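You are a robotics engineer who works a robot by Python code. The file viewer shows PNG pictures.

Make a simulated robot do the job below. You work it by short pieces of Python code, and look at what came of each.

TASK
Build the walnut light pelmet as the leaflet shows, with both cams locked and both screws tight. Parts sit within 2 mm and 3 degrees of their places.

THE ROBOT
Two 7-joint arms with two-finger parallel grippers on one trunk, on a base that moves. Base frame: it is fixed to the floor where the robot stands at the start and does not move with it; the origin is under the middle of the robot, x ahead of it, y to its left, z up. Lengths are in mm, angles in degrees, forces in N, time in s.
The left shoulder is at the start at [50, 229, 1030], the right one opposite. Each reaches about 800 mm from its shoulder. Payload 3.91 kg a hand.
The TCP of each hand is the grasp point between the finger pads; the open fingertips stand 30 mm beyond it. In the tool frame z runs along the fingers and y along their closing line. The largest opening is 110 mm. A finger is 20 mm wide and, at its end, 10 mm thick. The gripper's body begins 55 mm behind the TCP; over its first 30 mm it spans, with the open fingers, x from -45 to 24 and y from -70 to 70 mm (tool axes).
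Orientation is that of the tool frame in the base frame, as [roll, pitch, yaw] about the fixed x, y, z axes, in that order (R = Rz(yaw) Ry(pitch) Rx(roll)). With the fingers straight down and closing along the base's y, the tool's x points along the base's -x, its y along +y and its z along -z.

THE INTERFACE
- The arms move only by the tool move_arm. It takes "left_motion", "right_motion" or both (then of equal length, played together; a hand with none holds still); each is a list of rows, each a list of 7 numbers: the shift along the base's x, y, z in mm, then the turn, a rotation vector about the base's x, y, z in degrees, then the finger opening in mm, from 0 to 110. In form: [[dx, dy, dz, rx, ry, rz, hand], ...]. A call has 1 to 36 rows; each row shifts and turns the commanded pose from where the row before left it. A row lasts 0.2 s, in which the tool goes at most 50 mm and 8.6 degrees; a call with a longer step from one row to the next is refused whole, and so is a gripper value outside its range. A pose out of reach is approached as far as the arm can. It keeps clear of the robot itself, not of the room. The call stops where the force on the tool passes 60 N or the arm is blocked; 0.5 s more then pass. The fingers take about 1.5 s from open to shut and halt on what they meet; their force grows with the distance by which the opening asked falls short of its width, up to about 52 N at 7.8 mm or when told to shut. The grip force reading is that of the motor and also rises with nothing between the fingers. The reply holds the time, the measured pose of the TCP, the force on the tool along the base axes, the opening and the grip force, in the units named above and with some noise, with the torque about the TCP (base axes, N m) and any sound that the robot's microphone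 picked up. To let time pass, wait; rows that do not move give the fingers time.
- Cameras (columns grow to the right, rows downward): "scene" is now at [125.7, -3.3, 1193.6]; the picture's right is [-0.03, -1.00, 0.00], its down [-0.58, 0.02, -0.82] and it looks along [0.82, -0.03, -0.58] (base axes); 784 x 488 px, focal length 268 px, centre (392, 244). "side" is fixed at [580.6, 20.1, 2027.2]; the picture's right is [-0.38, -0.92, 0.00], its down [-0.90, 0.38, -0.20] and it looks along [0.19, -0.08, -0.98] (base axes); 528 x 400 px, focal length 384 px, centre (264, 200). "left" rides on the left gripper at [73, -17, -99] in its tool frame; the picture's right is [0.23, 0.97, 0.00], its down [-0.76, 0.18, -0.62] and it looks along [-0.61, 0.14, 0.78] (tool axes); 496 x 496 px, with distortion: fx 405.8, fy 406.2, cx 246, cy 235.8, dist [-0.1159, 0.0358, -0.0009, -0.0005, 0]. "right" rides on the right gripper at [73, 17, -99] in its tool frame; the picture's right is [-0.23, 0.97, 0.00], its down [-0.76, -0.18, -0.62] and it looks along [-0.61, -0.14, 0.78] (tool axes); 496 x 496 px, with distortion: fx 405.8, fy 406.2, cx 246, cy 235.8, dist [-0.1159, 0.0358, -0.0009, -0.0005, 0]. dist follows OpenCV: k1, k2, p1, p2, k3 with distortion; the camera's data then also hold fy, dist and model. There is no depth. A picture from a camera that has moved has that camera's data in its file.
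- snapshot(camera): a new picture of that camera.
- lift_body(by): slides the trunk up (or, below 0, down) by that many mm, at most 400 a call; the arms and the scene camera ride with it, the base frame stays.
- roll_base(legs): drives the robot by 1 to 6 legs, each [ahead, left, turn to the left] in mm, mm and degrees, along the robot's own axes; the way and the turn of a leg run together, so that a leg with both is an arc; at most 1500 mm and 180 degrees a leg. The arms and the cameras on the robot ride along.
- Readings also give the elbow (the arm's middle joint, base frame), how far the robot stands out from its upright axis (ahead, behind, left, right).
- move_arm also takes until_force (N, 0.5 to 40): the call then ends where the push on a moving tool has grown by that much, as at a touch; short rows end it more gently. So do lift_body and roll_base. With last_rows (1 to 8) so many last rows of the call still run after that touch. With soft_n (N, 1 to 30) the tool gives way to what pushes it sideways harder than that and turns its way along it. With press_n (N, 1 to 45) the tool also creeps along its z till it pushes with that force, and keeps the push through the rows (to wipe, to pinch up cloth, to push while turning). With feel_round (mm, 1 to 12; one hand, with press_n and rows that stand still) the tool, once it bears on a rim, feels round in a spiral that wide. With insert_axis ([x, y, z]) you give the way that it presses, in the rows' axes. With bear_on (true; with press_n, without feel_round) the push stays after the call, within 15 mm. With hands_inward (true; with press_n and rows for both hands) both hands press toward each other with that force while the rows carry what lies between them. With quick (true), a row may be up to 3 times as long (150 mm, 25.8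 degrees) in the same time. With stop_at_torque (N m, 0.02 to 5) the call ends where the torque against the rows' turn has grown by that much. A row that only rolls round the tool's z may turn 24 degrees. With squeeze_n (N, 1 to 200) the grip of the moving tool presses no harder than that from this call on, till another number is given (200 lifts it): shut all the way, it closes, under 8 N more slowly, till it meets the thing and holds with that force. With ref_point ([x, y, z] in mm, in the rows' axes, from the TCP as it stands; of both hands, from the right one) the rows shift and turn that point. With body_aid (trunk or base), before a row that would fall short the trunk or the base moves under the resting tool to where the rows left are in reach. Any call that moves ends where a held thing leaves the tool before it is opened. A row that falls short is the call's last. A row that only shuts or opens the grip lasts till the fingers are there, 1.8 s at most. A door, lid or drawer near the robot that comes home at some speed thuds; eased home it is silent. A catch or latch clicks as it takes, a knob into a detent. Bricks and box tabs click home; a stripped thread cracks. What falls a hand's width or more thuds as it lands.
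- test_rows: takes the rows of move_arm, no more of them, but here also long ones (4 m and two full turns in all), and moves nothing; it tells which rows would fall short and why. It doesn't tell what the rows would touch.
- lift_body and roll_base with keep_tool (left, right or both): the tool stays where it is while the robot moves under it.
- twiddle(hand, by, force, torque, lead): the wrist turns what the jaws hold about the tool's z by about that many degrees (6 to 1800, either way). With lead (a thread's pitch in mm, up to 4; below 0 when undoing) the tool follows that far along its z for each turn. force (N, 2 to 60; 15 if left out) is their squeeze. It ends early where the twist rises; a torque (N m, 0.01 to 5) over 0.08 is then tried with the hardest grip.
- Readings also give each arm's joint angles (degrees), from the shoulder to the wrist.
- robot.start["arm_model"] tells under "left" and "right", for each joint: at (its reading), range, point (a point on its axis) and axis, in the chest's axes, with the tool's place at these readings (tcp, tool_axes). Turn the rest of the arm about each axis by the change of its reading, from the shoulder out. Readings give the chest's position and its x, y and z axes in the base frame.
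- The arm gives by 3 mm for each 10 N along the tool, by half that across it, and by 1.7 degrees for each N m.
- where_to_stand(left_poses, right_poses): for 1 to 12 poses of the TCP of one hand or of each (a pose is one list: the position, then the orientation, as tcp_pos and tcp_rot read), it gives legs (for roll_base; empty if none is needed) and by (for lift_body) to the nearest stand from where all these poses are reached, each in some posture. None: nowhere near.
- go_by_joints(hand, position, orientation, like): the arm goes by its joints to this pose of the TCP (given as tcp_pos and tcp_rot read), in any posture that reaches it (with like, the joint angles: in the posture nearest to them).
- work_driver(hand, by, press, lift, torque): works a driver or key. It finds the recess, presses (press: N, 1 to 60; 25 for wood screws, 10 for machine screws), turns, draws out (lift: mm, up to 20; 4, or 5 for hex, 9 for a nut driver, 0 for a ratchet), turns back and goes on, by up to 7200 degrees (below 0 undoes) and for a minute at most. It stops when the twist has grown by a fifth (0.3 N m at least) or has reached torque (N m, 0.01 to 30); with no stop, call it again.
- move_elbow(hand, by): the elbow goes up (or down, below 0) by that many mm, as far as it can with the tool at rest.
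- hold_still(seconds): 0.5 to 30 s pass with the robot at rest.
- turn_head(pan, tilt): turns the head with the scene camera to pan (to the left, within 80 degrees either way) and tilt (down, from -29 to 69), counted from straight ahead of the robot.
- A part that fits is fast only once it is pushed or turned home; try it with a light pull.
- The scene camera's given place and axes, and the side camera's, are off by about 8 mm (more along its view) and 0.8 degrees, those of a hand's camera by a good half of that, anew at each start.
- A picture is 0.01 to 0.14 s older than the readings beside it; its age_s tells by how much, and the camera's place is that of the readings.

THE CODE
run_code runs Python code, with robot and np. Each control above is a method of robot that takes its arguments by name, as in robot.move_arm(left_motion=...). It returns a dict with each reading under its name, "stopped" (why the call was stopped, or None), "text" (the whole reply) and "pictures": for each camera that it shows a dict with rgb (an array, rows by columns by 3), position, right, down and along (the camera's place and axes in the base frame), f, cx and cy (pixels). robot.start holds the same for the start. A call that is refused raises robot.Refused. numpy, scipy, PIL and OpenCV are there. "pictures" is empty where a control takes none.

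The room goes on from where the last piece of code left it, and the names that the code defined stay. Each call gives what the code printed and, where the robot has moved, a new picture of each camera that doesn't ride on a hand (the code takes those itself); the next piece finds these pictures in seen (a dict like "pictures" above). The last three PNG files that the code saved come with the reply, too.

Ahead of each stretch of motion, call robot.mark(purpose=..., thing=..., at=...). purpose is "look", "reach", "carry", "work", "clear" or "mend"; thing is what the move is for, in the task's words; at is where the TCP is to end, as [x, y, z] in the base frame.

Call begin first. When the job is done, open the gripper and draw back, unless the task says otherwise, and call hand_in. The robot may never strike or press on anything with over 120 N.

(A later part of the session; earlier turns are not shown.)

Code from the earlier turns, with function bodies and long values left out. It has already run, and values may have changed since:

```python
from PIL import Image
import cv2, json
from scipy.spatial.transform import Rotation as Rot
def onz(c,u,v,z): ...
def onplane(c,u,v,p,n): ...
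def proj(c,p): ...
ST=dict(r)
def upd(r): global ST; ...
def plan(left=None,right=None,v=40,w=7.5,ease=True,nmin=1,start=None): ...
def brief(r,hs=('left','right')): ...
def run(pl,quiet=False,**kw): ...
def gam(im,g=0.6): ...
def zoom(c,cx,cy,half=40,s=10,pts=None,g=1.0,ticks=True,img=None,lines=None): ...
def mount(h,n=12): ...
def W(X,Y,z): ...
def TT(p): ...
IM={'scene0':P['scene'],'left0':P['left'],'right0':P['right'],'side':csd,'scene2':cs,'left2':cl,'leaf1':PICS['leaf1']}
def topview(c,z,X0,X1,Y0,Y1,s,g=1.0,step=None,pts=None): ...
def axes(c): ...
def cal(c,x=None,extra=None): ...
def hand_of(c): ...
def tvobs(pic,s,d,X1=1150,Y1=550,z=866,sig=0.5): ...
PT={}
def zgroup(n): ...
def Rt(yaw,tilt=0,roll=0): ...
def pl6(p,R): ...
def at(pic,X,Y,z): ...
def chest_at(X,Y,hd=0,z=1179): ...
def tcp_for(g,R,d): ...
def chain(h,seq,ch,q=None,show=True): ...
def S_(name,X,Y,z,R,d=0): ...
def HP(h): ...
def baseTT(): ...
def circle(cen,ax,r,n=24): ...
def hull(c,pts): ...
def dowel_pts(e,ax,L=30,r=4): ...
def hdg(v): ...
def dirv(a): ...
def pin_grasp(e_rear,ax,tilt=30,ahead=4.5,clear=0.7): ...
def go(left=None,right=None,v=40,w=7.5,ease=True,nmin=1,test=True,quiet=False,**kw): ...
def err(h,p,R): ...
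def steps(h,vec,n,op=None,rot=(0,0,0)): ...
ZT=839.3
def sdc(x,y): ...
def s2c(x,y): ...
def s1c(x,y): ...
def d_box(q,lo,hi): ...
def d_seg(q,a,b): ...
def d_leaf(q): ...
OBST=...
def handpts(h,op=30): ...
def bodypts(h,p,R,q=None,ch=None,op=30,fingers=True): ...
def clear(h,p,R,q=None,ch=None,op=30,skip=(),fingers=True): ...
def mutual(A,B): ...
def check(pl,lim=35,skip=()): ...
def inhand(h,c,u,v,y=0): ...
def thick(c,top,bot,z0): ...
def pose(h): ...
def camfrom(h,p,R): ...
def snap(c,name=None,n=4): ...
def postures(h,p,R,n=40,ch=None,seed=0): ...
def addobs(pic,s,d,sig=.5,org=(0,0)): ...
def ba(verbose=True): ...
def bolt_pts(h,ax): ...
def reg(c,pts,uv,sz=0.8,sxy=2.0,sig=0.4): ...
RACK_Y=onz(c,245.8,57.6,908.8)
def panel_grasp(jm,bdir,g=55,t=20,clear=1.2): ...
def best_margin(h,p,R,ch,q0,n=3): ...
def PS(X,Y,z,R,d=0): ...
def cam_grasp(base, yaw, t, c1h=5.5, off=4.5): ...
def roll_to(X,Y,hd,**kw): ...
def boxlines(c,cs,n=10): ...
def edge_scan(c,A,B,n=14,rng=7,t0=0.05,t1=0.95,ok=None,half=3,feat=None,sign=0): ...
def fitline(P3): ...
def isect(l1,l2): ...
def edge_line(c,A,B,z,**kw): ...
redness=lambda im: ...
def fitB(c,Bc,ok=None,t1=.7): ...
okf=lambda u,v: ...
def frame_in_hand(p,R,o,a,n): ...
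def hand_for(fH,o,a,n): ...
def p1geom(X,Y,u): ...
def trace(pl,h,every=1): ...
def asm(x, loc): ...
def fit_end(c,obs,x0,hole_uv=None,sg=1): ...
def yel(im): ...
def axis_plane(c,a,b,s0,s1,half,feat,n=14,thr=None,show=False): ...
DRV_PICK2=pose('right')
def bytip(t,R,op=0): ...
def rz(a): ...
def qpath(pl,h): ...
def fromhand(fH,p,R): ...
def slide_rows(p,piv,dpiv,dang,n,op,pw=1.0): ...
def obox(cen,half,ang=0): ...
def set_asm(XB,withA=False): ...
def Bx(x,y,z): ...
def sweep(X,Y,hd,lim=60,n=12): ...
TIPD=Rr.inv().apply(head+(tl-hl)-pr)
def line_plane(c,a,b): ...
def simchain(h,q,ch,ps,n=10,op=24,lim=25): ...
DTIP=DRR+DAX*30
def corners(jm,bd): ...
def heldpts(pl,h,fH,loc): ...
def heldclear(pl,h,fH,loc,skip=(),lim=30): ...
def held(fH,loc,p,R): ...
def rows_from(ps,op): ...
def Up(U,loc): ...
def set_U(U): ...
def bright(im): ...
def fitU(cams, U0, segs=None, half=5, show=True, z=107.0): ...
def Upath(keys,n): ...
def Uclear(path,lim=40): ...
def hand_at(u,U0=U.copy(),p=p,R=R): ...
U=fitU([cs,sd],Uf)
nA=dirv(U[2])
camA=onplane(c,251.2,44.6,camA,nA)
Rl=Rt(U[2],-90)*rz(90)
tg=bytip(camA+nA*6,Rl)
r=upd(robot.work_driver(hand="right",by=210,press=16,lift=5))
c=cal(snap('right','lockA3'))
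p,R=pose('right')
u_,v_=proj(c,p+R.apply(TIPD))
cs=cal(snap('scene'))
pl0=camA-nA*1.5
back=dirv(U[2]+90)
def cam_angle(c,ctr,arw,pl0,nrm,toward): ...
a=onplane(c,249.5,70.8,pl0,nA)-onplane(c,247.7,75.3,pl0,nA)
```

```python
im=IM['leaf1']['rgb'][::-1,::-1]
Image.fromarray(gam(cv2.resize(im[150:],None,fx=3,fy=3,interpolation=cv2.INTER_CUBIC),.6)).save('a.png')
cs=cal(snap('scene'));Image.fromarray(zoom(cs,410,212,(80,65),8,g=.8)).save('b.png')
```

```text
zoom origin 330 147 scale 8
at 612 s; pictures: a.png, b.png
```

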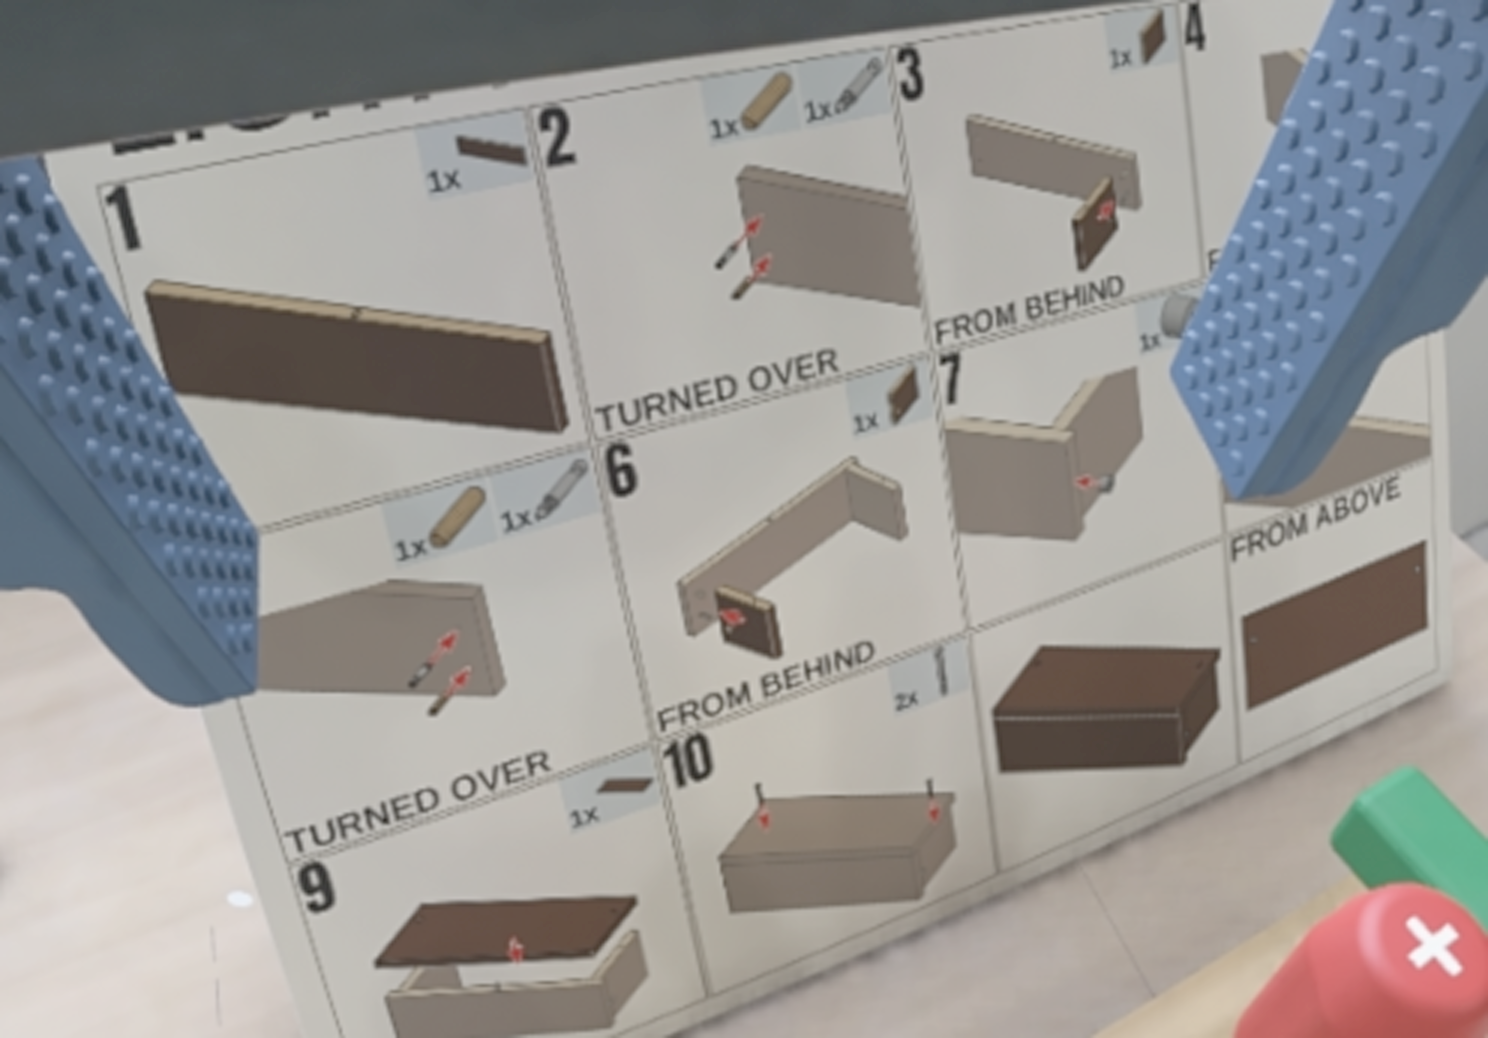

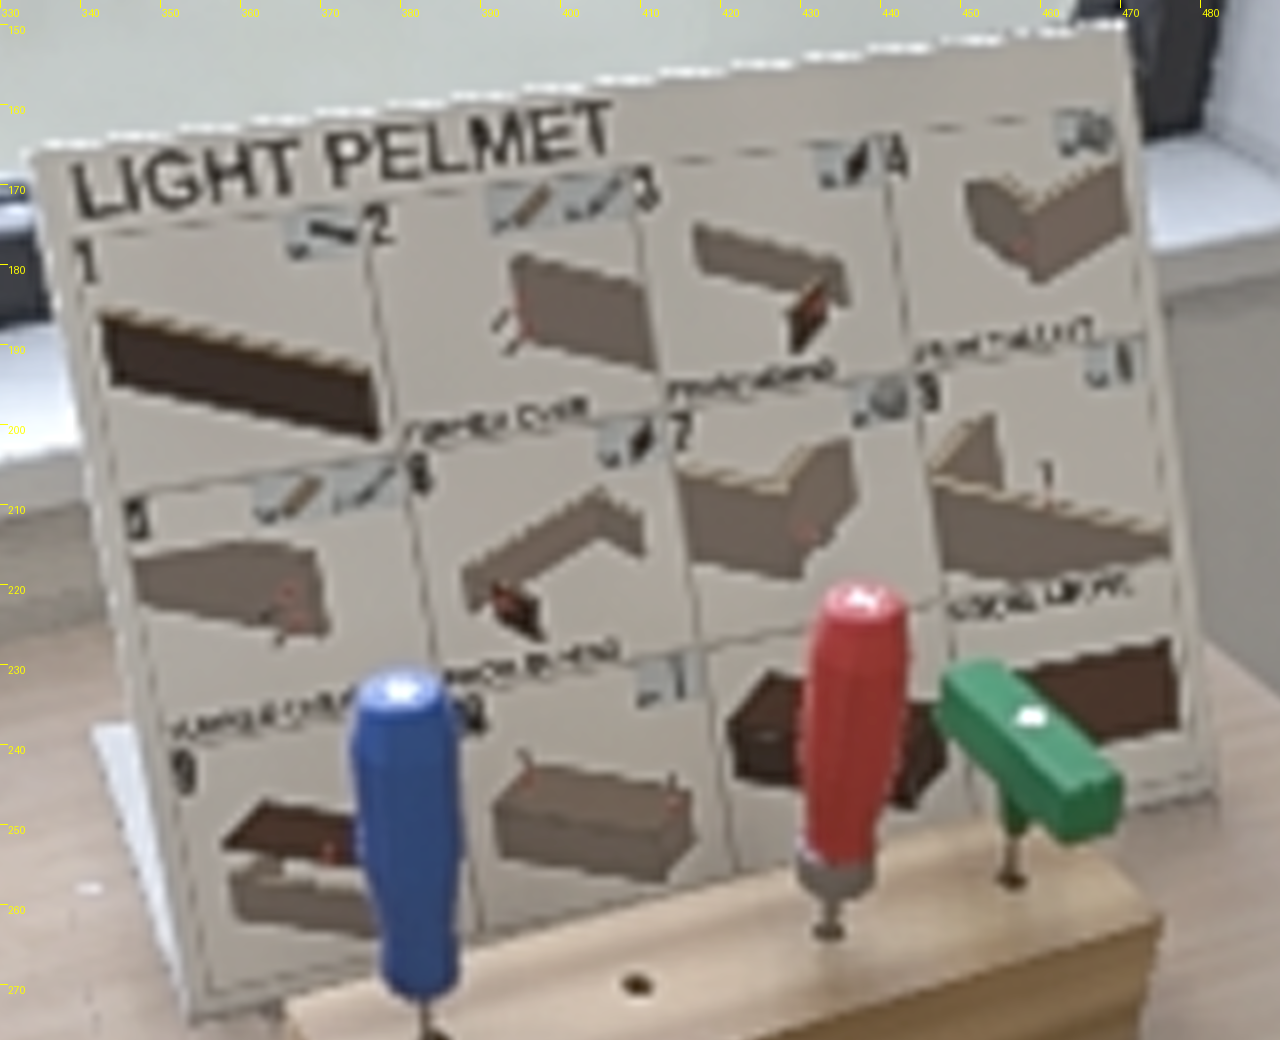

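```python
pR,RR=pose('right');OBST_yel=OBST.pop('yel')
Rv=Rt(214,0)*rz(140)
wpR=[(pR+nA*25,RR,0),bytip(W(545,-320,900),Rt(248,-74)*rz(280)),bytip(W(630,-385,935),Rt(245,-45)*rz(210)),bytip(W(745,-378,945),Rt(220,-12)*rz(150)),bytip(RACK_Y+[0,0,14],Rv)]
pl=plan(right=wpR,v=42,w=8.2);check(pl,40);print(qpath(pl,'right'));tt=robot.test_rows(**pl)['text'];print(tt)
DH=(np.zeros(3),Rot.identity());locD=np.array([[0,0,z] for z in np.linspace(0,145,16)])
heldclear(pl,'right',DH,locD,lim=45)
```

```text
27 rows; near: {('right', 'table'): (37, 1), ('right', 'red'): (35, 26)} end q {'right': [105, 0, -115, 36, -62, 88, 118]}
{'err': np.float64(0.0), 'minq6': 44, 'maxstep': 16, 'margin': 14, 'end': [105, 0, -115, 36, -62, 88, 118]}
every row is in reach
held {'table': (36, 1), 'rack': (13, 27), 'red': (44, 25), 'front': (26, 1), 'A': (9, 1)}
at 612 s; pictures: scene, side
```

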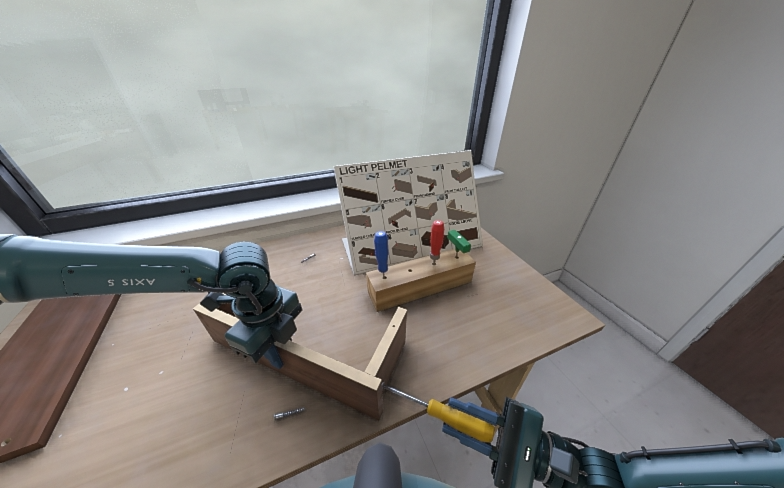

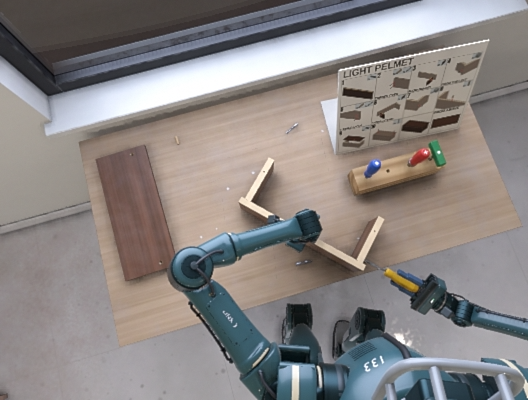

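```python
robot.mark(purpose="carry",thing="cross screwdriver back to the rack",at=[float(x) for x in DRV_PICK2[0]])
r=run(pl);err('right',*wpR[-1][:2])
c=cal(snap('right','ret2'));p,R=pose('right')
u_,v_=proj(c,RACK_Y);Image.fromarray(zoom(c,u_,v_+10,40,12,pts=proj(c,[RACK_Y,p+R.apply(TIPD),np.r_[(p+R.apply(TIPD))[:2],RACK_Y[2]]]),g=.8)).save('b.png');print(u_,v_)
```

```text
t=618.0 stopped=None
 right: p=[742.2, -457.3, 1069.5] r=[-179.4, 0.2, -112.7] F=[0.3, 0.0, -0.1] T=[-0.01, 0.01, -0.02] open=26.4 grip=52.0 q=[105.2, 1.3, -113.6, 37.6, -62.6, 88.1, 119.3]
 >> right joints allow a turn about the tool's z of: [50.0, -290.0] | stops so far: 1
right err T [-1.51, -0.74, 2.06] rot [-0.07, -0.51, -0.22]
zoom origin 208 37 scale 12
248.29127799282014 66.85745331598471
at 618 s; pictures: scene, side, b.png
```

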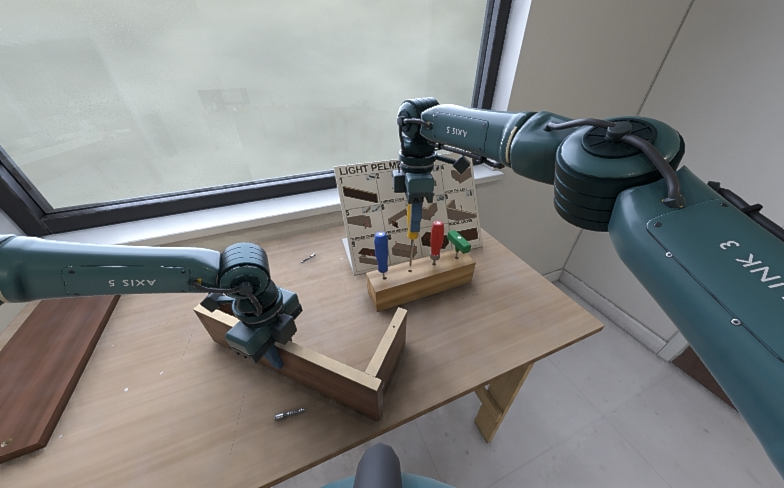

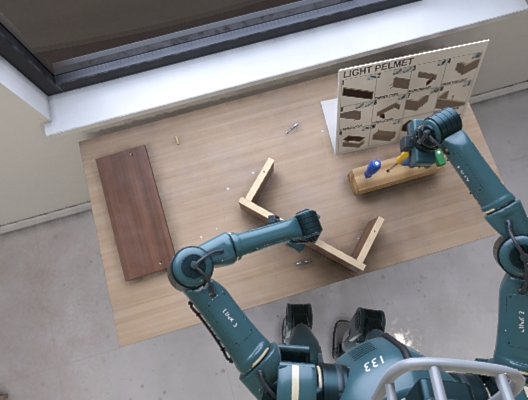

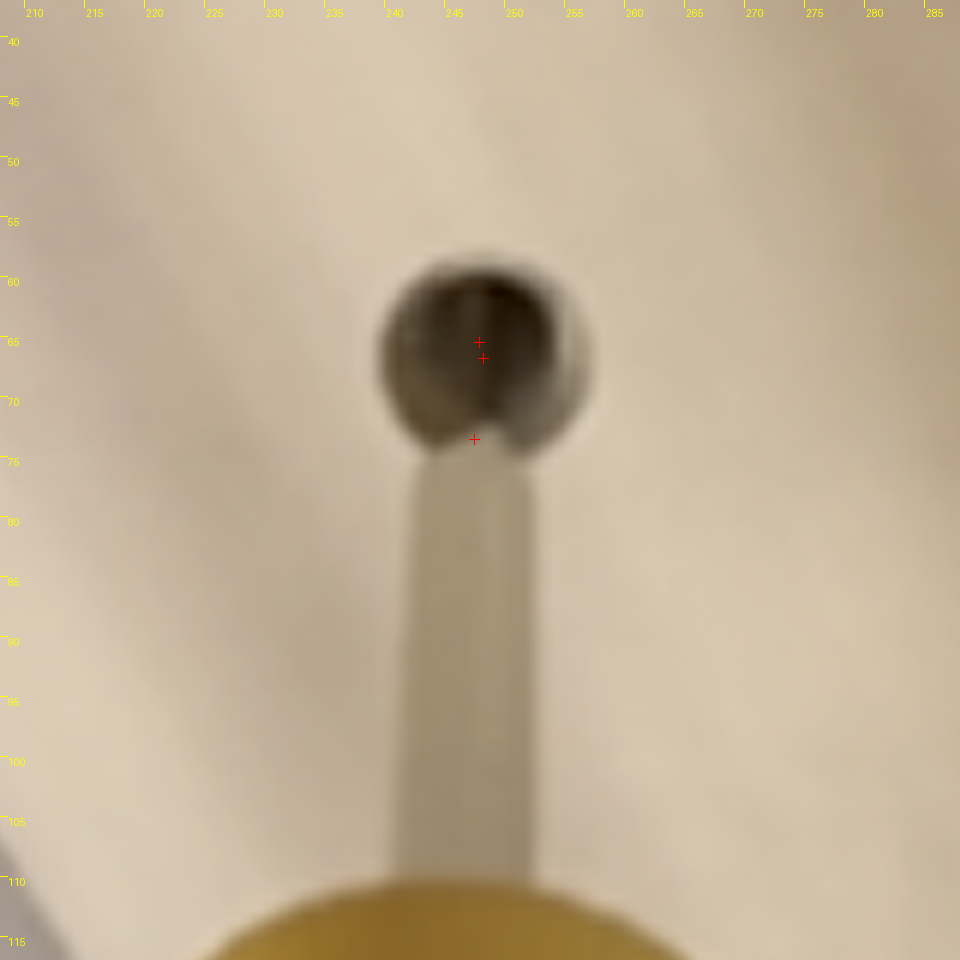

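```python
hh=onz(c,248.4,66.9,RACK_Y[2]);tw=p+R.apply(TIPD);d=hh-tw;d[2]=0
r=run({'right_motion':steps('right',d+[0,0,-12],1,0)+steps('right',[0,0,-55],3,0)},quiet=True)
print(ST['right_ft_force'])
r=run({'right_motion':steps('right',[0,0,-14],4,0)},until_force=3)
print('tcp z',pose('right')[0][2],DRV_PICK2[0][2])
r=run({'right_motion':steps('right',[0,0,0],2,46)})
OBST['yel']=OBST_yel
```

```text
[-1.2, -1.5, -0.7]
t=620.6 stopped=stopped in row 4 (right hand): the force on the tool changed by as much as was asked; the commanded pose now lies on the row's line, as far along as the tool got
 right: p=[744.3, -455.8, 992.6] r=[-179.6, 0.0, -112.7] F=[-0.4, -1.3, 0.8] T=[-0.15, 0.05, -0.04] open=26.4 grip=52.2 q=[98.4, 1.9, -115.5, 40.4, -65.3, 80.3, 121.2]
 >> right joints allow a turn about the tool's z of: [50.0, -290.0] | stops so far: 1 | stopped in row 4 (right hand): the force on the tool changed by as much as was asked; the commanded pose now lies on the row's line, as far along as the tool got
tcp z 991.3091412593392 991.8796876419848
t=621.6 stopped=None
 right: p=[744.3, -455.5, 992.3] r=[-179.3, 0.5, -112.7] F=[-0.5, -0.1, 0.8] T=[0.02, 0.03, 0.03] open=45.8 grip=0.1 q=[98.4, 2.2, -115.3, 40.9, -65.2, 79.9, 121.2]
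 >> right joints allow a turn about the tool's z of: [50.0, -290.0] | stops so far: 1
at 622 s; pictures: scene, side
```

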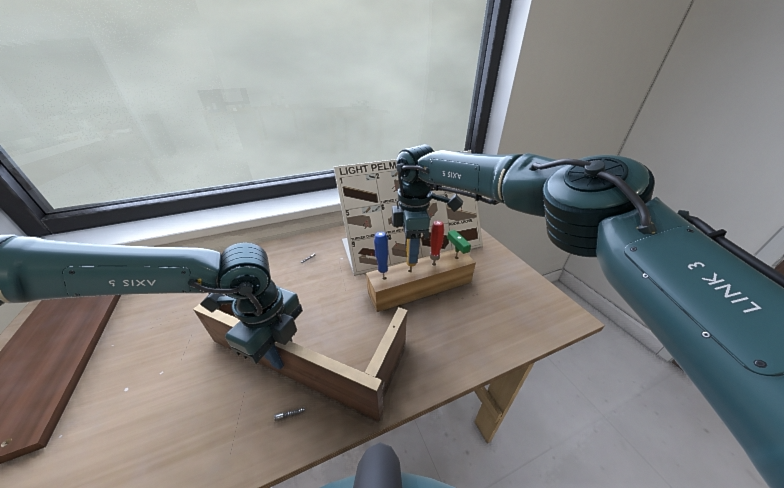

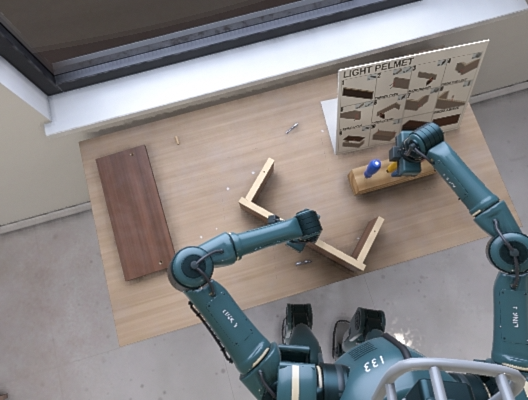

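```python
UF=np.array([705,-305,90.])
def Rlev(h,roll): return Rt(h+180,-90)*rz(roll)
res=[]
for hd in (-45,-35,-20,0):
  for X in (140,200,250):
    for dy in (100,200,300,400):
        ch=chest_at(X,dy,hd);
        for roll in (90,-90):
            b=None
            for q0 in ([20,75,-90,120,50,45,-105.],[20,75,-90,120,50,45,75.]):
                e,m,q=best_margin('right',W(500,0,848),Rlev(0,roll),ch,np.array(q0))
                if e<.5 and q[5]>0 and (b is None or m>b[0]): b=(m,q)
            if b is None: continue
            e2,m2_,q2=best_margin('right',W(580,0,975),Rlev(0,roll),chest_at(X+50,dy,hd),b[1])
            res.append((round(min(b[0],m2_)),hd,X,dy,roll,np.round(b[1]).astype(int).tolist(),np.round(q2).astype(int).tolist(),round(e2,1)))
for o in sorted(res,key=lambda o:-min(o[0],abs(o[5][5])-10,abs(o[6][5])-10))[:22]: print(o)
```

```text
(30, -35, 140, 100, -90, [15, 12, -80, 96, 104, 44, 5], [20, 7, -73, 112, 132, 48, -27], np.float64(0.0))
(26, -45, 200, 100, -90, [11, 15, -84, 101, 99, 38, 4], [15, 9, -78, 118, 132, 44, -32], np.float64(0.0))
(25, -45, 140, 100, -90, [20, 7, -86, 91, 105, 40, 6], [25, 2, -79, 106, 136, 45, -26], np.float64(0.0))
(25, -35, 140, 200, -90, [20, 25, -75, 100, 105, 37, 14], [31, 24, -72, 116, 139, 44, -16], np.float64(0.0))
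(26, -20, 140, 400, 90, [25, 60, -75, 100, 92, 43, -125], [37, 69, -71, 117, 120, 35, -146], np.float64(0.0))
(27, -20, 140, 400, -90, [25, 60, -75, 100, 92, 44, 55], [36, 69, -69, 117, 120, 35, 33], np.float64(0.0))
(23, -45, 200, 200, -90, [22, 27, -84, 104, 102, 36, 16], [34, 25, -81, 121, 138, 43, -14], np.float64(0.0))
(23, -20, 140, 100, -90, [8, 20, -73, 103, 101, 52, 4], [14, 16, -66, 121, 126, 56, -25], np.float64(0.0))
(23, -45, 140, 200, -90, [26, 18, -81, 94, 105, 32, 16], [42, 17, -83, 109, 141, 43, -9], np.float64(0.0))
(26, -35, 140, 300, -90, [26, 36, -74, 98, 99, 32, 32], [43, 39, -77, 114, 138, 36, 3], np.float64(0.0))
(22, -35, 200, 100, -90, [4, 19, -77, 105, 96, 42, 4], [10, 13, -73, 122, 127, 48, -31], np.float64(0.0))
(21, -35, 250, 400, -90, [31, 60, -86, 104, 81, 41, 61], [42, 68, -80, 123, 110, 30, 39], np.float64(0.0))
(19, -35, 200, 300, -90, [22, 45, -76, 107, 95, 37, 34], [34, 48, -72, 125, 134, 37, 2], np.float64(0.0))
(19, -20, 140, 300, -90, [18, 50, -71, 107, 101, 46, 32], [28, 55, -64, 125, 132, 44, 7], np.float64(0.0))
(18, -45, 250, 100, -90, [7, 22, -86, 108, 94, 41, 5], [10, 15, -80, 126, 128, 45, -33], np.float64(0.0))
(18, -45, 250, 300, -90, [24, 43, -81, 107, 88, 31, 39], [39, 46, -80, 126, 132, 33, 4], np.float64(0.0))
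(25, -35, 200, 400, 90, [28, 52, -75, 99, 80, 32, -120], [47, 59, -80, 116, 118, 28, -147], np.float64(0.0))
(18, -20, 200, 400, 90, [20, 68, -78, 107, 89, 51, -124], [30, 79, -72, 126, 112, 41, -139], np.float64(0.0))
(18, -20, 200, 400, -90, [21, 68, -79, 107, 89, 51, 56], [31, 79, -73, 126, 112, 41, 42], np.float64(0.0))
(17, -35, 200, 200, -90, [13, 33, -76, 109, 99, 40, 15], [21, 31, -70, 127, 135, 44, -19], np.float64(0.0))
(28, -35, 200, 400, -90, [33, 53, -82, 99, 84, 36, 59], [46, 59, -78, 116, 119, 27, 32], np.float64(0.0))
(17, -20, 140, 200, -90, [15, 37, -73, 109, 105, 51, 16], [21, 37, -64, 127, 133, 52, -13], np.float64(0.0))
at 622 s; pictures: none, as the robot has not moved
```

```python
cs=cal(snap('scene'));print('trestle foot',TT(onz(cs,488,441,0)),TT(onz(cs,477,425,0)))
pR,RR=pose('right');pL,RL=pose('left');sd=cal(snap('side'));U=fitU([cs,sd],U)
U0=U.copy();pL0,RL0=pL.copy(),RL
def hand_at(u):
    Q=rz(u[2]-U0[2]);return W(u[0],u[1],u[3])+Q.apply(pL0-W(U0[0],U0[1],0)),Q*RL0
path=Upath([[*U,0],[U[0]+1,U[1]+4,U[2],30],[700,-5,180,38],[705,-10,135,38],[700,-90,100,38],[703,-230,90,36],[*UF,30],[*UF,13]],40);Uclear(path)
rowsL=rows_from([hand_at(u) for u in path],0);A_=np.array(rowsL);print(np.linalg.norm(A_[:,:3],axis=1).max(),np.linalg.norm(A_[:,3:6],axis=1).max())
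hd=baseTT()[1]
wpR=[(pR+[0,0,82],RR,46),(W(690,-420,1090),Rt(222,-15)*rz(160),46),(W(530,-520,1050),Rt(222,-52)*rz(215),46),(Bx(330,-400,1000),Rlev(hd+35,-90),46)]
plR=plan(right=wpR,v=36,w=7);nR=len(plR['right_motion']);print(nR,qpath(plR,'right'))
pl={'left_motion':rowsL,'right_motion':plR['right_motion']+[[0,0,0,0,0,0,46]]*(40-nR)}
check(pl,45,skip=('front','A','B'));print(qpath(pl,'left'));tt=robot.test_rows(**{k:v[:36] for k,v in pl.items()})['text'];print(tt)
```

```text
trestle foot [ 593.6 -677.5    0. ] [ 661.3 -670.9    0. ]
U [678.05, -54.58, 225.03] 70 rms 0.59
U near {'rack': (0, 26), 'green': (31, 39), 'blue': (34, 26), 'screw1': (25, 35)} min X 464
23.803970887285633 6.501083686735967
28 {'err': np.float64(0.0), 'minq6': 40, 'maxstep': 16, 'margin': 9, 'end': [117, 130, -138, 116, -9, 40, 157]}
40 rows; near: {('left', 'rack'): (36, 40), ('left', 'blue'): (4, 38), ('left', 'red'): (34, 40), ('left', 'yel'): (24, 40), ('right', 'blue'): (31, 1), ('right', 'red'): (27, 5), ('right', 'yel'): (7, 2)} end q {'left': [92, 0, -107, 64, -80, 76, -8], 'right': [117, 130, -138, 116, -9, 40, 157]}
{'err': np.float64(0.0), 'minq6': 69, 'maxstep': 7, 'margin': 23, 'end': [92, 0, -107, 64, -80, 76, -8]}
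every row is in reach
at 622 s; pictures: scene, side
```

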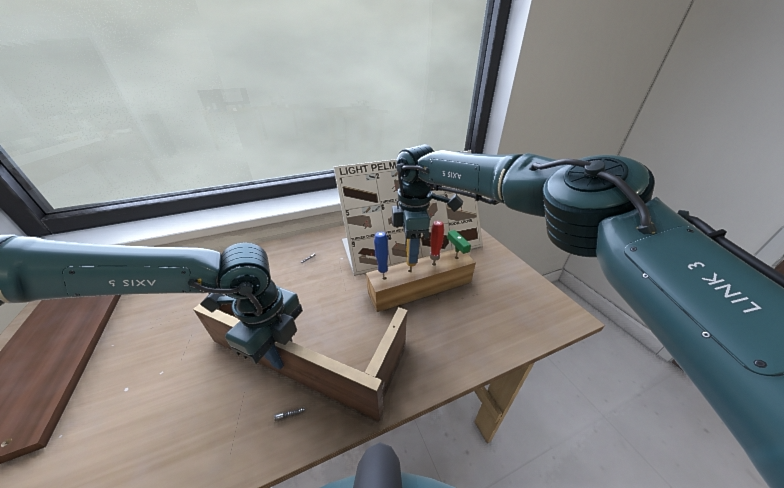

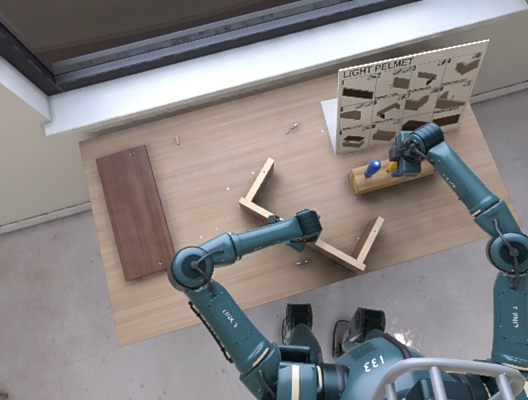

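```python
UF=np.array([684,-305,90.])
path=Upath([[*U,0],[U[0]+1,U[1]+4,U[2],30],[695,0,180,38],[695,15,135,38],[684,-30,98,38],[684,-170,90,36],[*UF,30],[*UF,13]],40);Uclear(path)
rowsL=rows_from([hand_at(u) for u in path],0);A_=np.array(rowsL);print(np.linalg.norm(A_[:,:3],axis=1).max(),np.linalg.norm(A_[:,3:6],axis=1).max())
for rl,z in ((215,1000),(205,990)):
    wpR=[(pR+[0,0,88],RR,46),(W(690,-420,1090),Rt(222,-15)*rz(160),46),(W(560,-500,1040),Rt(222,-52)*rz(rl),46),(Bx(370,-340,z),Rlev(hd+38,-90),46)]
    plR=plan(right=wpR,v=36,w=7);nR=len(plR['right_motion']);print(nR,qpath(plR,'right'))
trace(plR,'right',3)
pl={'left_motion':rowsL,'right_motion':plR['right_motion']+[[0,0,0,0,0,0,46]]*(40-nR)}
check(pl,45,skip=('front','A','B'));print(qpath(pl,'left'));tt=robot.test_rows(**{k:v[:36] for k,v in pl.items()})['text'];print(tt)
```

```text
U near {'screw1': (24, 35)} min X 454
29.13125182068538 7.300567750032451
28 {'err': np.float64(0.0), 'minq6': 30, 'maxstep': 17, 'margin': 0, 'end': [118, 116, -147, 120, 12, 30, 136]}
28 {'err': np.float64(0.0), 'minq6': 32, 'maxstep': 17, 'margin': 0, 'end': [113, 111, -147, 119, 24, 32, 125]}
1 0.0 [  99    2 -115   40  -65   81  121] elbow [ 496 -427 1226]
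4 0.0 [ 108    8 -112   49  -62   85  125] elbow [ 474 -454 1274]
7 0.0 [ 116   37 -113   87  -64   69  144] elbow [ 367 -572 1289]
10 0.0 [ 114   55 -113  100  -62   59  152] elbow [ 291 -619 1256]
13 0.0 [ 111   72 -114  110  -58   48  156] elbow [ 207 -638 1217]
16 0.0 [ 107   86 -116  114  -47   40  153] elbow [ 138 -633 1188]
19 0.0 [ 104   93 -120  115  -27   34  144] elbow [ 103 -623 1175]
22 0.0 [ 105   99 -130  116   -4   32  133] elbow [  72 -610 1163]
25 0.0 [ 112  106 -142  118   14   32  127] elbow [  42 -591 1142]
28 0.0 [ 113  111 -147  119   24   32  125] elbow [  23 -576 1130]
40 rows; near: {('left', 'blue'): (25, 38), ('left', 'yel'): (36, 39), ('right', 'blue'): (31, 1), ('right', 'red'): (28, 5), ('right', 'yel'): (7, 2)} end q {'left': [93, 1, -107, 69, -80, 75, -4], 'right': [113, 111, -147, 119, 24, 32, 125]}
{'err': np.float64(0.0), 'minq6': 69, 'maxstep': 8, 'margin': 24, 'end': [93, 1, -107, 69, -80, 75, -4]}
every row is in reach
at 622 s; pictures: scene, side
```

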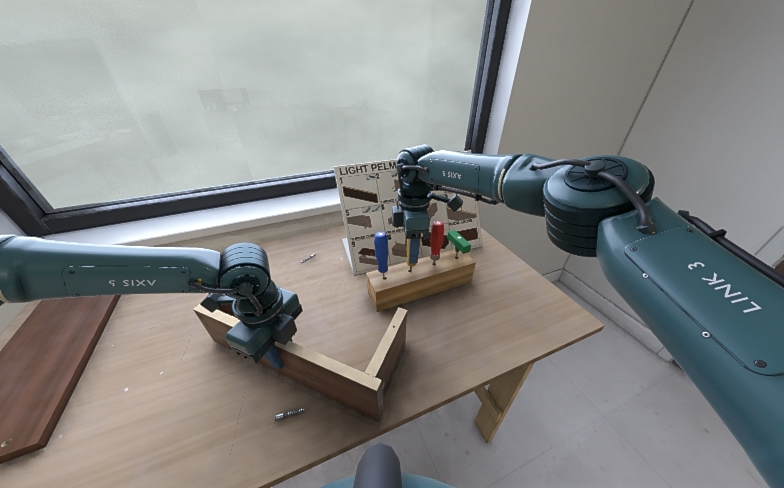

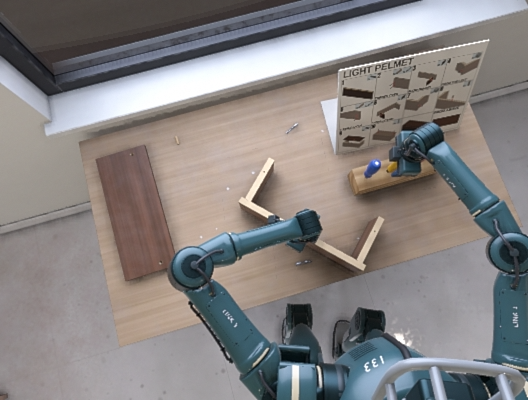

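```python
wpR=[(pR+[0,0,88],RR,46),(W(680,-430,1090),Rt(222,-12)*rz(150),46),(W(520,-560,1050),Rt(222,-35)*rz(170),46)]
plR=plan(right=wpR,v=36,w=7);nR=len(plR['right_motion']);print(nR,qpath(plR,'right'))
rowsL[0][2]+=6.5   # the push on the table ends here
pl={'left_motion':rowsL,'right_motion':plR['right_motion']+[[0,0,0,0,0,0,46]]*(40-nR)}
check(pl,45,skip=('front','A','B'));tt=robot.test_rows(**{k:v[:36] for k,v in pl.items()})['text'];print(tt)
if 'short' not in tt:
    robot.mark(purpose="carry",thing="assembly, to the front right of the table",at=[float(x) for x in hand_at([*UF,0])[0]])
    r=run({k:v[:36] for k,v in pl.items()},quiet=True)
    if not r['stopped']:
        r=run({k:v[36:] for k,v in pl.items()});err('left',*hand_at([*UF,0]))
```

```text
14 {'err': np.float64(0.0), 'minq6': 65, 'maxstep': 16, 'margin': 24, 'end': [117, 86, -115, 110, -64, 65, 127]}
40 rows; near: {('left', 'blue'): (25, 38), ('left', 'yel'): (36, 39), ('right', 'blue'): (31, 1), ('right', 'red'): (26, 5), ('right', 'yel'): (7, 2)} end q {'left': [94, 1, -107, 69, -80, 76, -4], 'right': [117, 86, -115, 110, -64, 65, 127]}
every row is in reach
t=631.2 stopped=None
 left: p=[644.0, -379.6, 928.6] r=[-179.5, 0.1, -96.7] F=[0.4, 0.6, -8.4] T=[-0.04, -0.31, 0.01] open=18.0 grip=52.0 q=[93.3, 1.4, -106.8, 70.8, -81.6, 75.4, -2.6]
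 right: p=[452.7, -616.3, 1050.8] r=[-173.6, 34.2, -132.5] F=[-0.5, 0.8, -0.7] T=[0.03, -0.05, -0.01] open=45.8 grip=0.0 q=[117.1, 85.5, -113.4, 109.4, -63.9, 66.2, 127.4]
 >> left joints allow a turn about the tool's z of: [170.0, -180.0] | right joints allow a turn about the tool's z of: [40.0, -300.0] | stops so far: 1
left err T [-0.75, 0.4, 10.61] rot [-0.06, -0.61, -0.22]
at 631 s; pictures: scene, side
```

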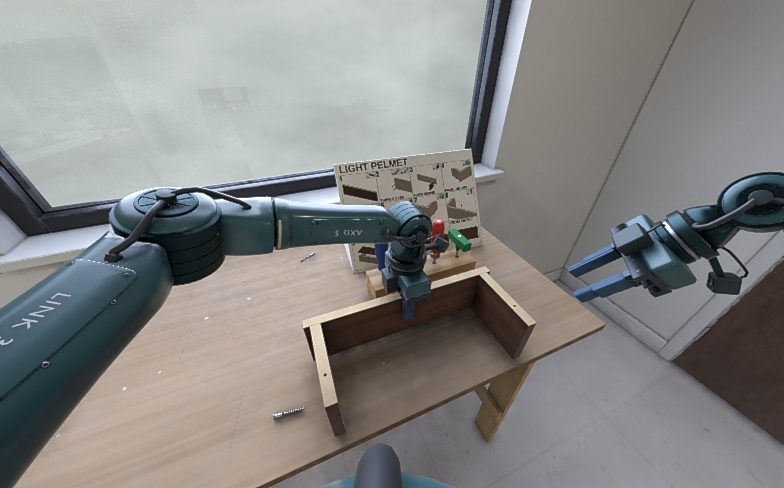

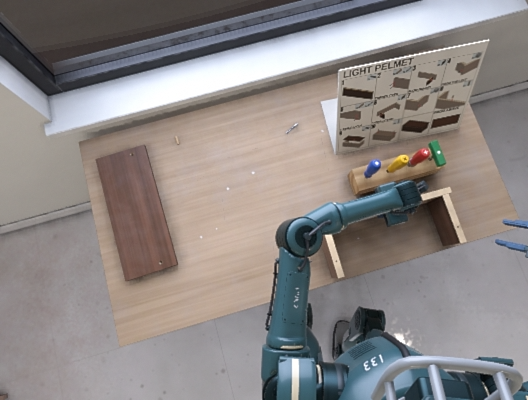

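```python
r=run({'left_motion':steps('left',[0,0,-7],2,0)+steps('left',[0,0,-6.3],3,0)},quiet=True);print(ST['left_ft_force'])
r=run({'left_motion':steps('left',[0,0,0],2,46)})
cs=cal(snap('scene'));sd=cal(snap('side'));U=fitU([cs,sd],UF);set_U(U)
Tc=[np.array(PT['t'+k]) for k in ('FL','BL','BR','FR')];print(np.round(TT(np.array(Tc)),1),TT(np.array(PT['th1'])),TT(np.array(PT['th2'])))
u_,v_=proj(sd,np.mean(Tc,0));Image.fromarray(zoom(sd,u_,v_,(60,80),6,lines=[proj(sd,Tc+Tc[:1])])).save('a.png')
T0=np.r_[TT(np.mean(Tc,0))[:2],(hdg(Tc[1]-Tc[0])+hdg(Tc[2]-Tc[3]))/2];print(T0)
def simpush(pole,ang,offs,mu,support,T0=T0,T=3.,dt=4e-4):
    sp=np.array([[x,y] for x in (-199.5,199.5) for y in (-80,80)]) if support=='corner' else np.array([[x,y] for x in np.linspace(-166,166,6) for y in (-53,0,53)])
    sp=sp/1000;m=.75;I=m*(.399**2+.16**2)/12;x=np.r_[T0[:2]/1000,np.radians(T0[2])];v=np.zeros(3);pole=np.array(pole)/1000
    def r2(a):return np.array([[np.cos(a),-np.sin(a)],[np.sin(a),np.cos(a)]])
    f0=(np.array([[o,80] for o in offs])/1000)@r2(x[2]).T+x[:2];fp=f0.copy();miny=9
    for i in range(int(T/dt)):
        s=(i+1)*dt/T;a=np.radians(ang)*(s*s*(3-2*s));fn=(f0-pole)@r2(a).T+pole;vf=(fn-fp)/dt;fp=fn;Rm=r2(x[2]);F=np.zeros(3)
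        r_=sp@Rm.T;vv=v[:2]+v[2]*np.c_[-r_[:,1],r_[:,0]];ff=-vv/np.sqrt((vv**2).sum(1)+1e-5)[:,None]*.33*7.4/len(sp);F+=np.r_[ff.sum(0),(r_[:,0]*ff[:,1]-r_[:,1]*ff[:,0]).sum()]
        for k in range(2):
            rr=fn[k]-x[:2];l=Rm.T@rr;pen=.08-l[1]
            if pen>0 and abs(l[0])<.2:
                rel=Rm.T@(vf[k]-v[:2]-v[2]*np.array([-rr[1],rr[0]]));N=max(0,5000*pen-30*rel[1]);f=Rm@np.array([mu*N*rel[0]/np.sqrt(rel[0]**2+1e-5),-N]);F+=np.r_[f,rr[0]*f[1]-rr[1]*f[0]]
        v+=F/[m,m,I]*dt;x+=v*dt
    return np.round(np.r_[x[:2]*1000,np.degrees(x[2])]).tolist()
for pole in ((630,470),(630,500)):
    for offs in ((35,145),(60,170)):
        print(pole,offs,[(mu,sup,simpush(pole,-92,offs,mu,sup)) for mu in (.25,.7) for sup in ('corner','even')])
```

```text
[-1.3, 1.2, -1.4]
t=633.8 stopped=None
 left: p=[643.7, -380.7, 918.2] r=[179.8, 0.1, -96.7] F=[0.1, 0.7, 1.3] T=[0.01, 0.01, -0.03] open=46.1 grip=0.0 q=[92.0, 1.0, -107.1, 69.5, -81.8, 74.9, -3.4]
 >> left joints allow a turn about the tool's z of: [170.0, -180.0] | stops so far: 1
U [682.71, -304.45, 89.72] 75 rms 0.72
[[ 690.1  478.9  857.2]
 [1088.8  495.9  857.2]
 [1095.8  337.1  857.3]
 [ 696.5  319.6  857.2]] [715.4 365.6 857.3] [1073.2  380.9  857.2]
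zoom origin 75 130 scale 6
[892.8 407.9   2.5]
(630, 470) (35, 145) [(0.25, 'corner', [559.0, 169.0, -89.0]), (0.25, 'even', [559.0, 172.0, -90.0]), (0.7, 'corner', [559.0, 204.0, -89.0]), (0.7, 'even', [559.0, 205.0, -90.0])]
(630, 470) (60, 170) [(0.25, 'corner', [559.0, 170.0, -90.0]), (0.25, 'even', [594.0, 231.0, -120.0]), (0.7, 'corner', [559.0, 204.0, -90.0]), (0.7, 'even', [594.0, 238.0, -117.0])]
(630, 500) (35, 145) [(0.25, 'corner', [530.0, 156.0, -89.0]), (0.25, 'even', [530.0, 162.0, -90.0]), (0.7, 'corner', [529.0, 230.0, -89.0]), (0.7, 'even', [529.0, 232.0, -90.0])]
(630, 500) (60, 170) [(0.25, 'corner', [530.0, 157.0, -89.0]), (0.25, 'even', [530.0, 199.0, -90.0]), (0.7, 'corner', [529.0, 230.0, -90.0]), (0.7, 'even', [536.0, 242.0, -97.0])]
at 634 s; pictures: scene, side, a.png
```

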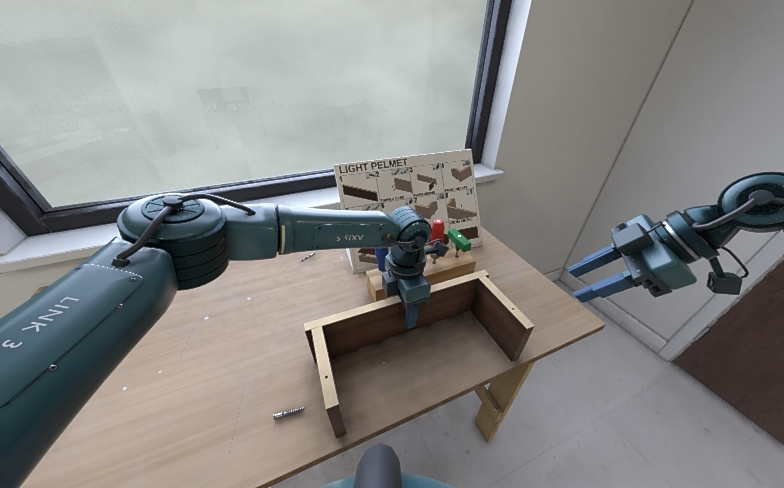

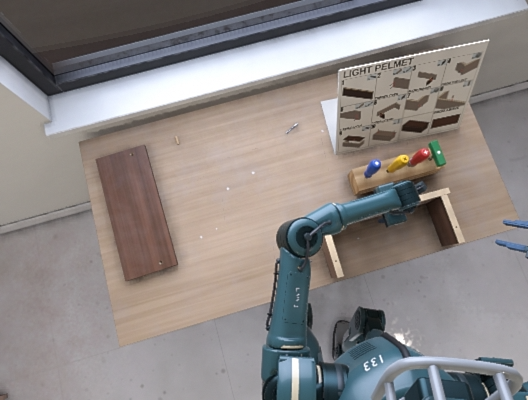

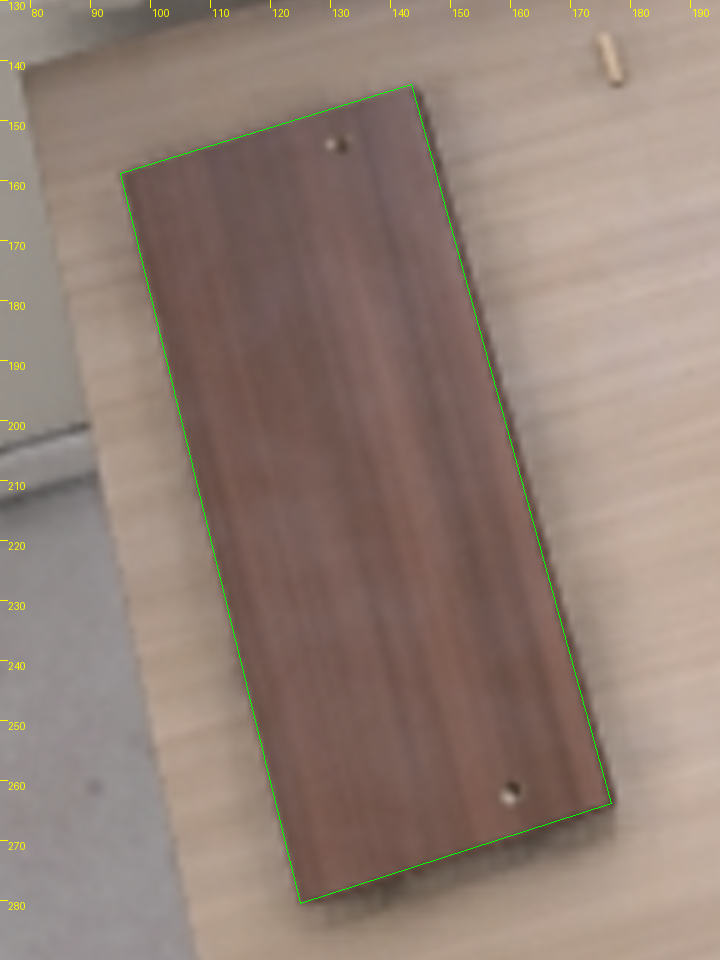

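```python
d1a=onz(sd,177.8,143.9,ZT+4);d1b=onz(sd,175.5,135.4,ZT+4);m1=(d1a+d1b)/2;y1=hdg(d1b-d1a);print(TT(m1),y1,np.linalg.norm(d1b-d1a))
pg1,Rg1=pin_grasp(m1-dirv(y1)*15,dirv(y1),30)
D3=(315,60,-26);ch=chest_at(*D3)
hU=Up(U,[0,0,107]);RLd=Rt(80,-60)
e,m,q=best_margin('left',pg1+[0,0,20],Rg1,ch,np.array([60,50,-70,70,-80,60,-130.]));print(e,m,np.round(q))
simchain('left',q,ch,[('h',(pg1+[0,0,20],Rg1)),('grip',(pg1,Rg1)),('up',(pg1+[0,0,50],Rg1)),('mid',(W(860,0,990),Rt(50,-20))),('ins',(hU-RLd.apply(DTIP),RLd)),('press',(hU+[0,0,50],Rt(85,0)))])
def pre(p,R,st):
    # the pose that becomes (p,R) once the base has rolled to st
    (x0,y0),h0=baseTT();Q=rz(h0-st[2]);return W(x0,y0,0)+Q.apply(np.array(p)-W(st[0],st[1],0)),Q*R
p,R=pose('left');pp,Rp=pre(pg1+W(-25,0,55),Rg1,D3);print(TT(pp))
wpL=[(p+[0,0,78],R,46),(W(740,-130,1000),Rt(70,5),36),(pp,Rp,26)]
pl=plan(left=wpL,v=42,w=8);check(pl,35);print(qpath(pl,'left'));tt=robot.test_rows(**pl)['text'];print(tt)
```

```text
[1088.3  233.4  843.3] 1.203129802265743 30.625400420010354
0.004435983359586912 42.13396717398231 [  84.   56. -105.   67. -109.   48. -130.]
grip err 0.0 margin 42 minq6 46 [82, 55, -105, 65, -110, 46, -129] elbow [739, 378, 1146] {'table': 1}
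up err 0.0 margin 41 minq6 47 [87, 58, -104, 69, -109, 52, -131] elbow [734, 390, 1166] {}
mid err 0.0 margin 35 minq6 59 [91, 43, -93, 83, -71, 79, -66] elbow [763, 316, 1182] {}
ins err 0.0 margin 40 minq6 25 [76, 17, -91, 92, -106, 25, 3] elbow [755, 180, 1104] {'front': 7}
press err 2.2 margin 0 minq6 31 [91, -23, -90, 38, -89, 90, -8] elbow [649, -3, 1184] {'front': 20}
[942.9 156.  926. ]
17 rows; near: {('left', 'blue'): (26, 1), ('left', 'front'): (14, 2)} end q {'left': [99, 60, -120, 78, -107, 49, -123]}
{'err': np.float64(0.0), 'minq6': 49, 'maxstep': 12, 'margin': 24, 'end': [99, 60, -120, 78, -107, 49, -123]}
every row is in reach
at 634 s; pictures: scene, side
```

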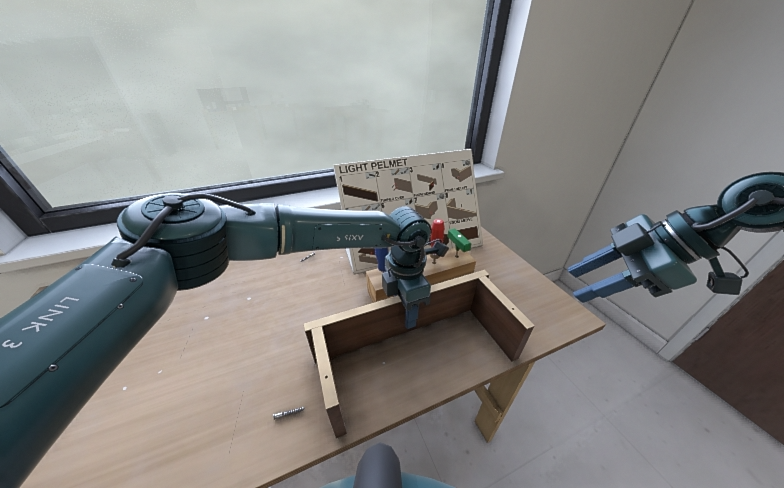

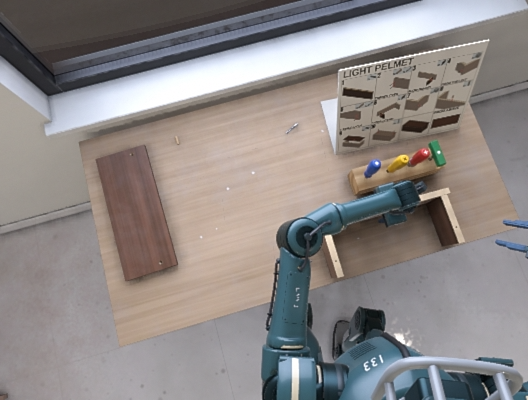

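```python
cs=snap('scene','scene_now'); sd=snap('side','side_now')
print(pose('left'), pose('right'))
print(baseTT() if callable(baseTT) else baseTT)
import inspect
```

```text
(array([ 643.7, -380.1,  918.2]), Rotation.from_matrix(array([[-0.1, -1. , -0. ],
                            [-1. ,  0.1,  0. ],
                            [-0. ,  0. , -1. ]]))) (array([ 452.5, -615.5, 1051.7]), Rotation.from_matrix(array([[-0.6, -0.7,  0.5],
                            [-0.6,  0.7,  0.3],
                            [-0.6, -0.1, -0.8]])))
(array([234.8, -96.2]), -19.7)
at 634 s; pictures: none, as the robot has not moved
```

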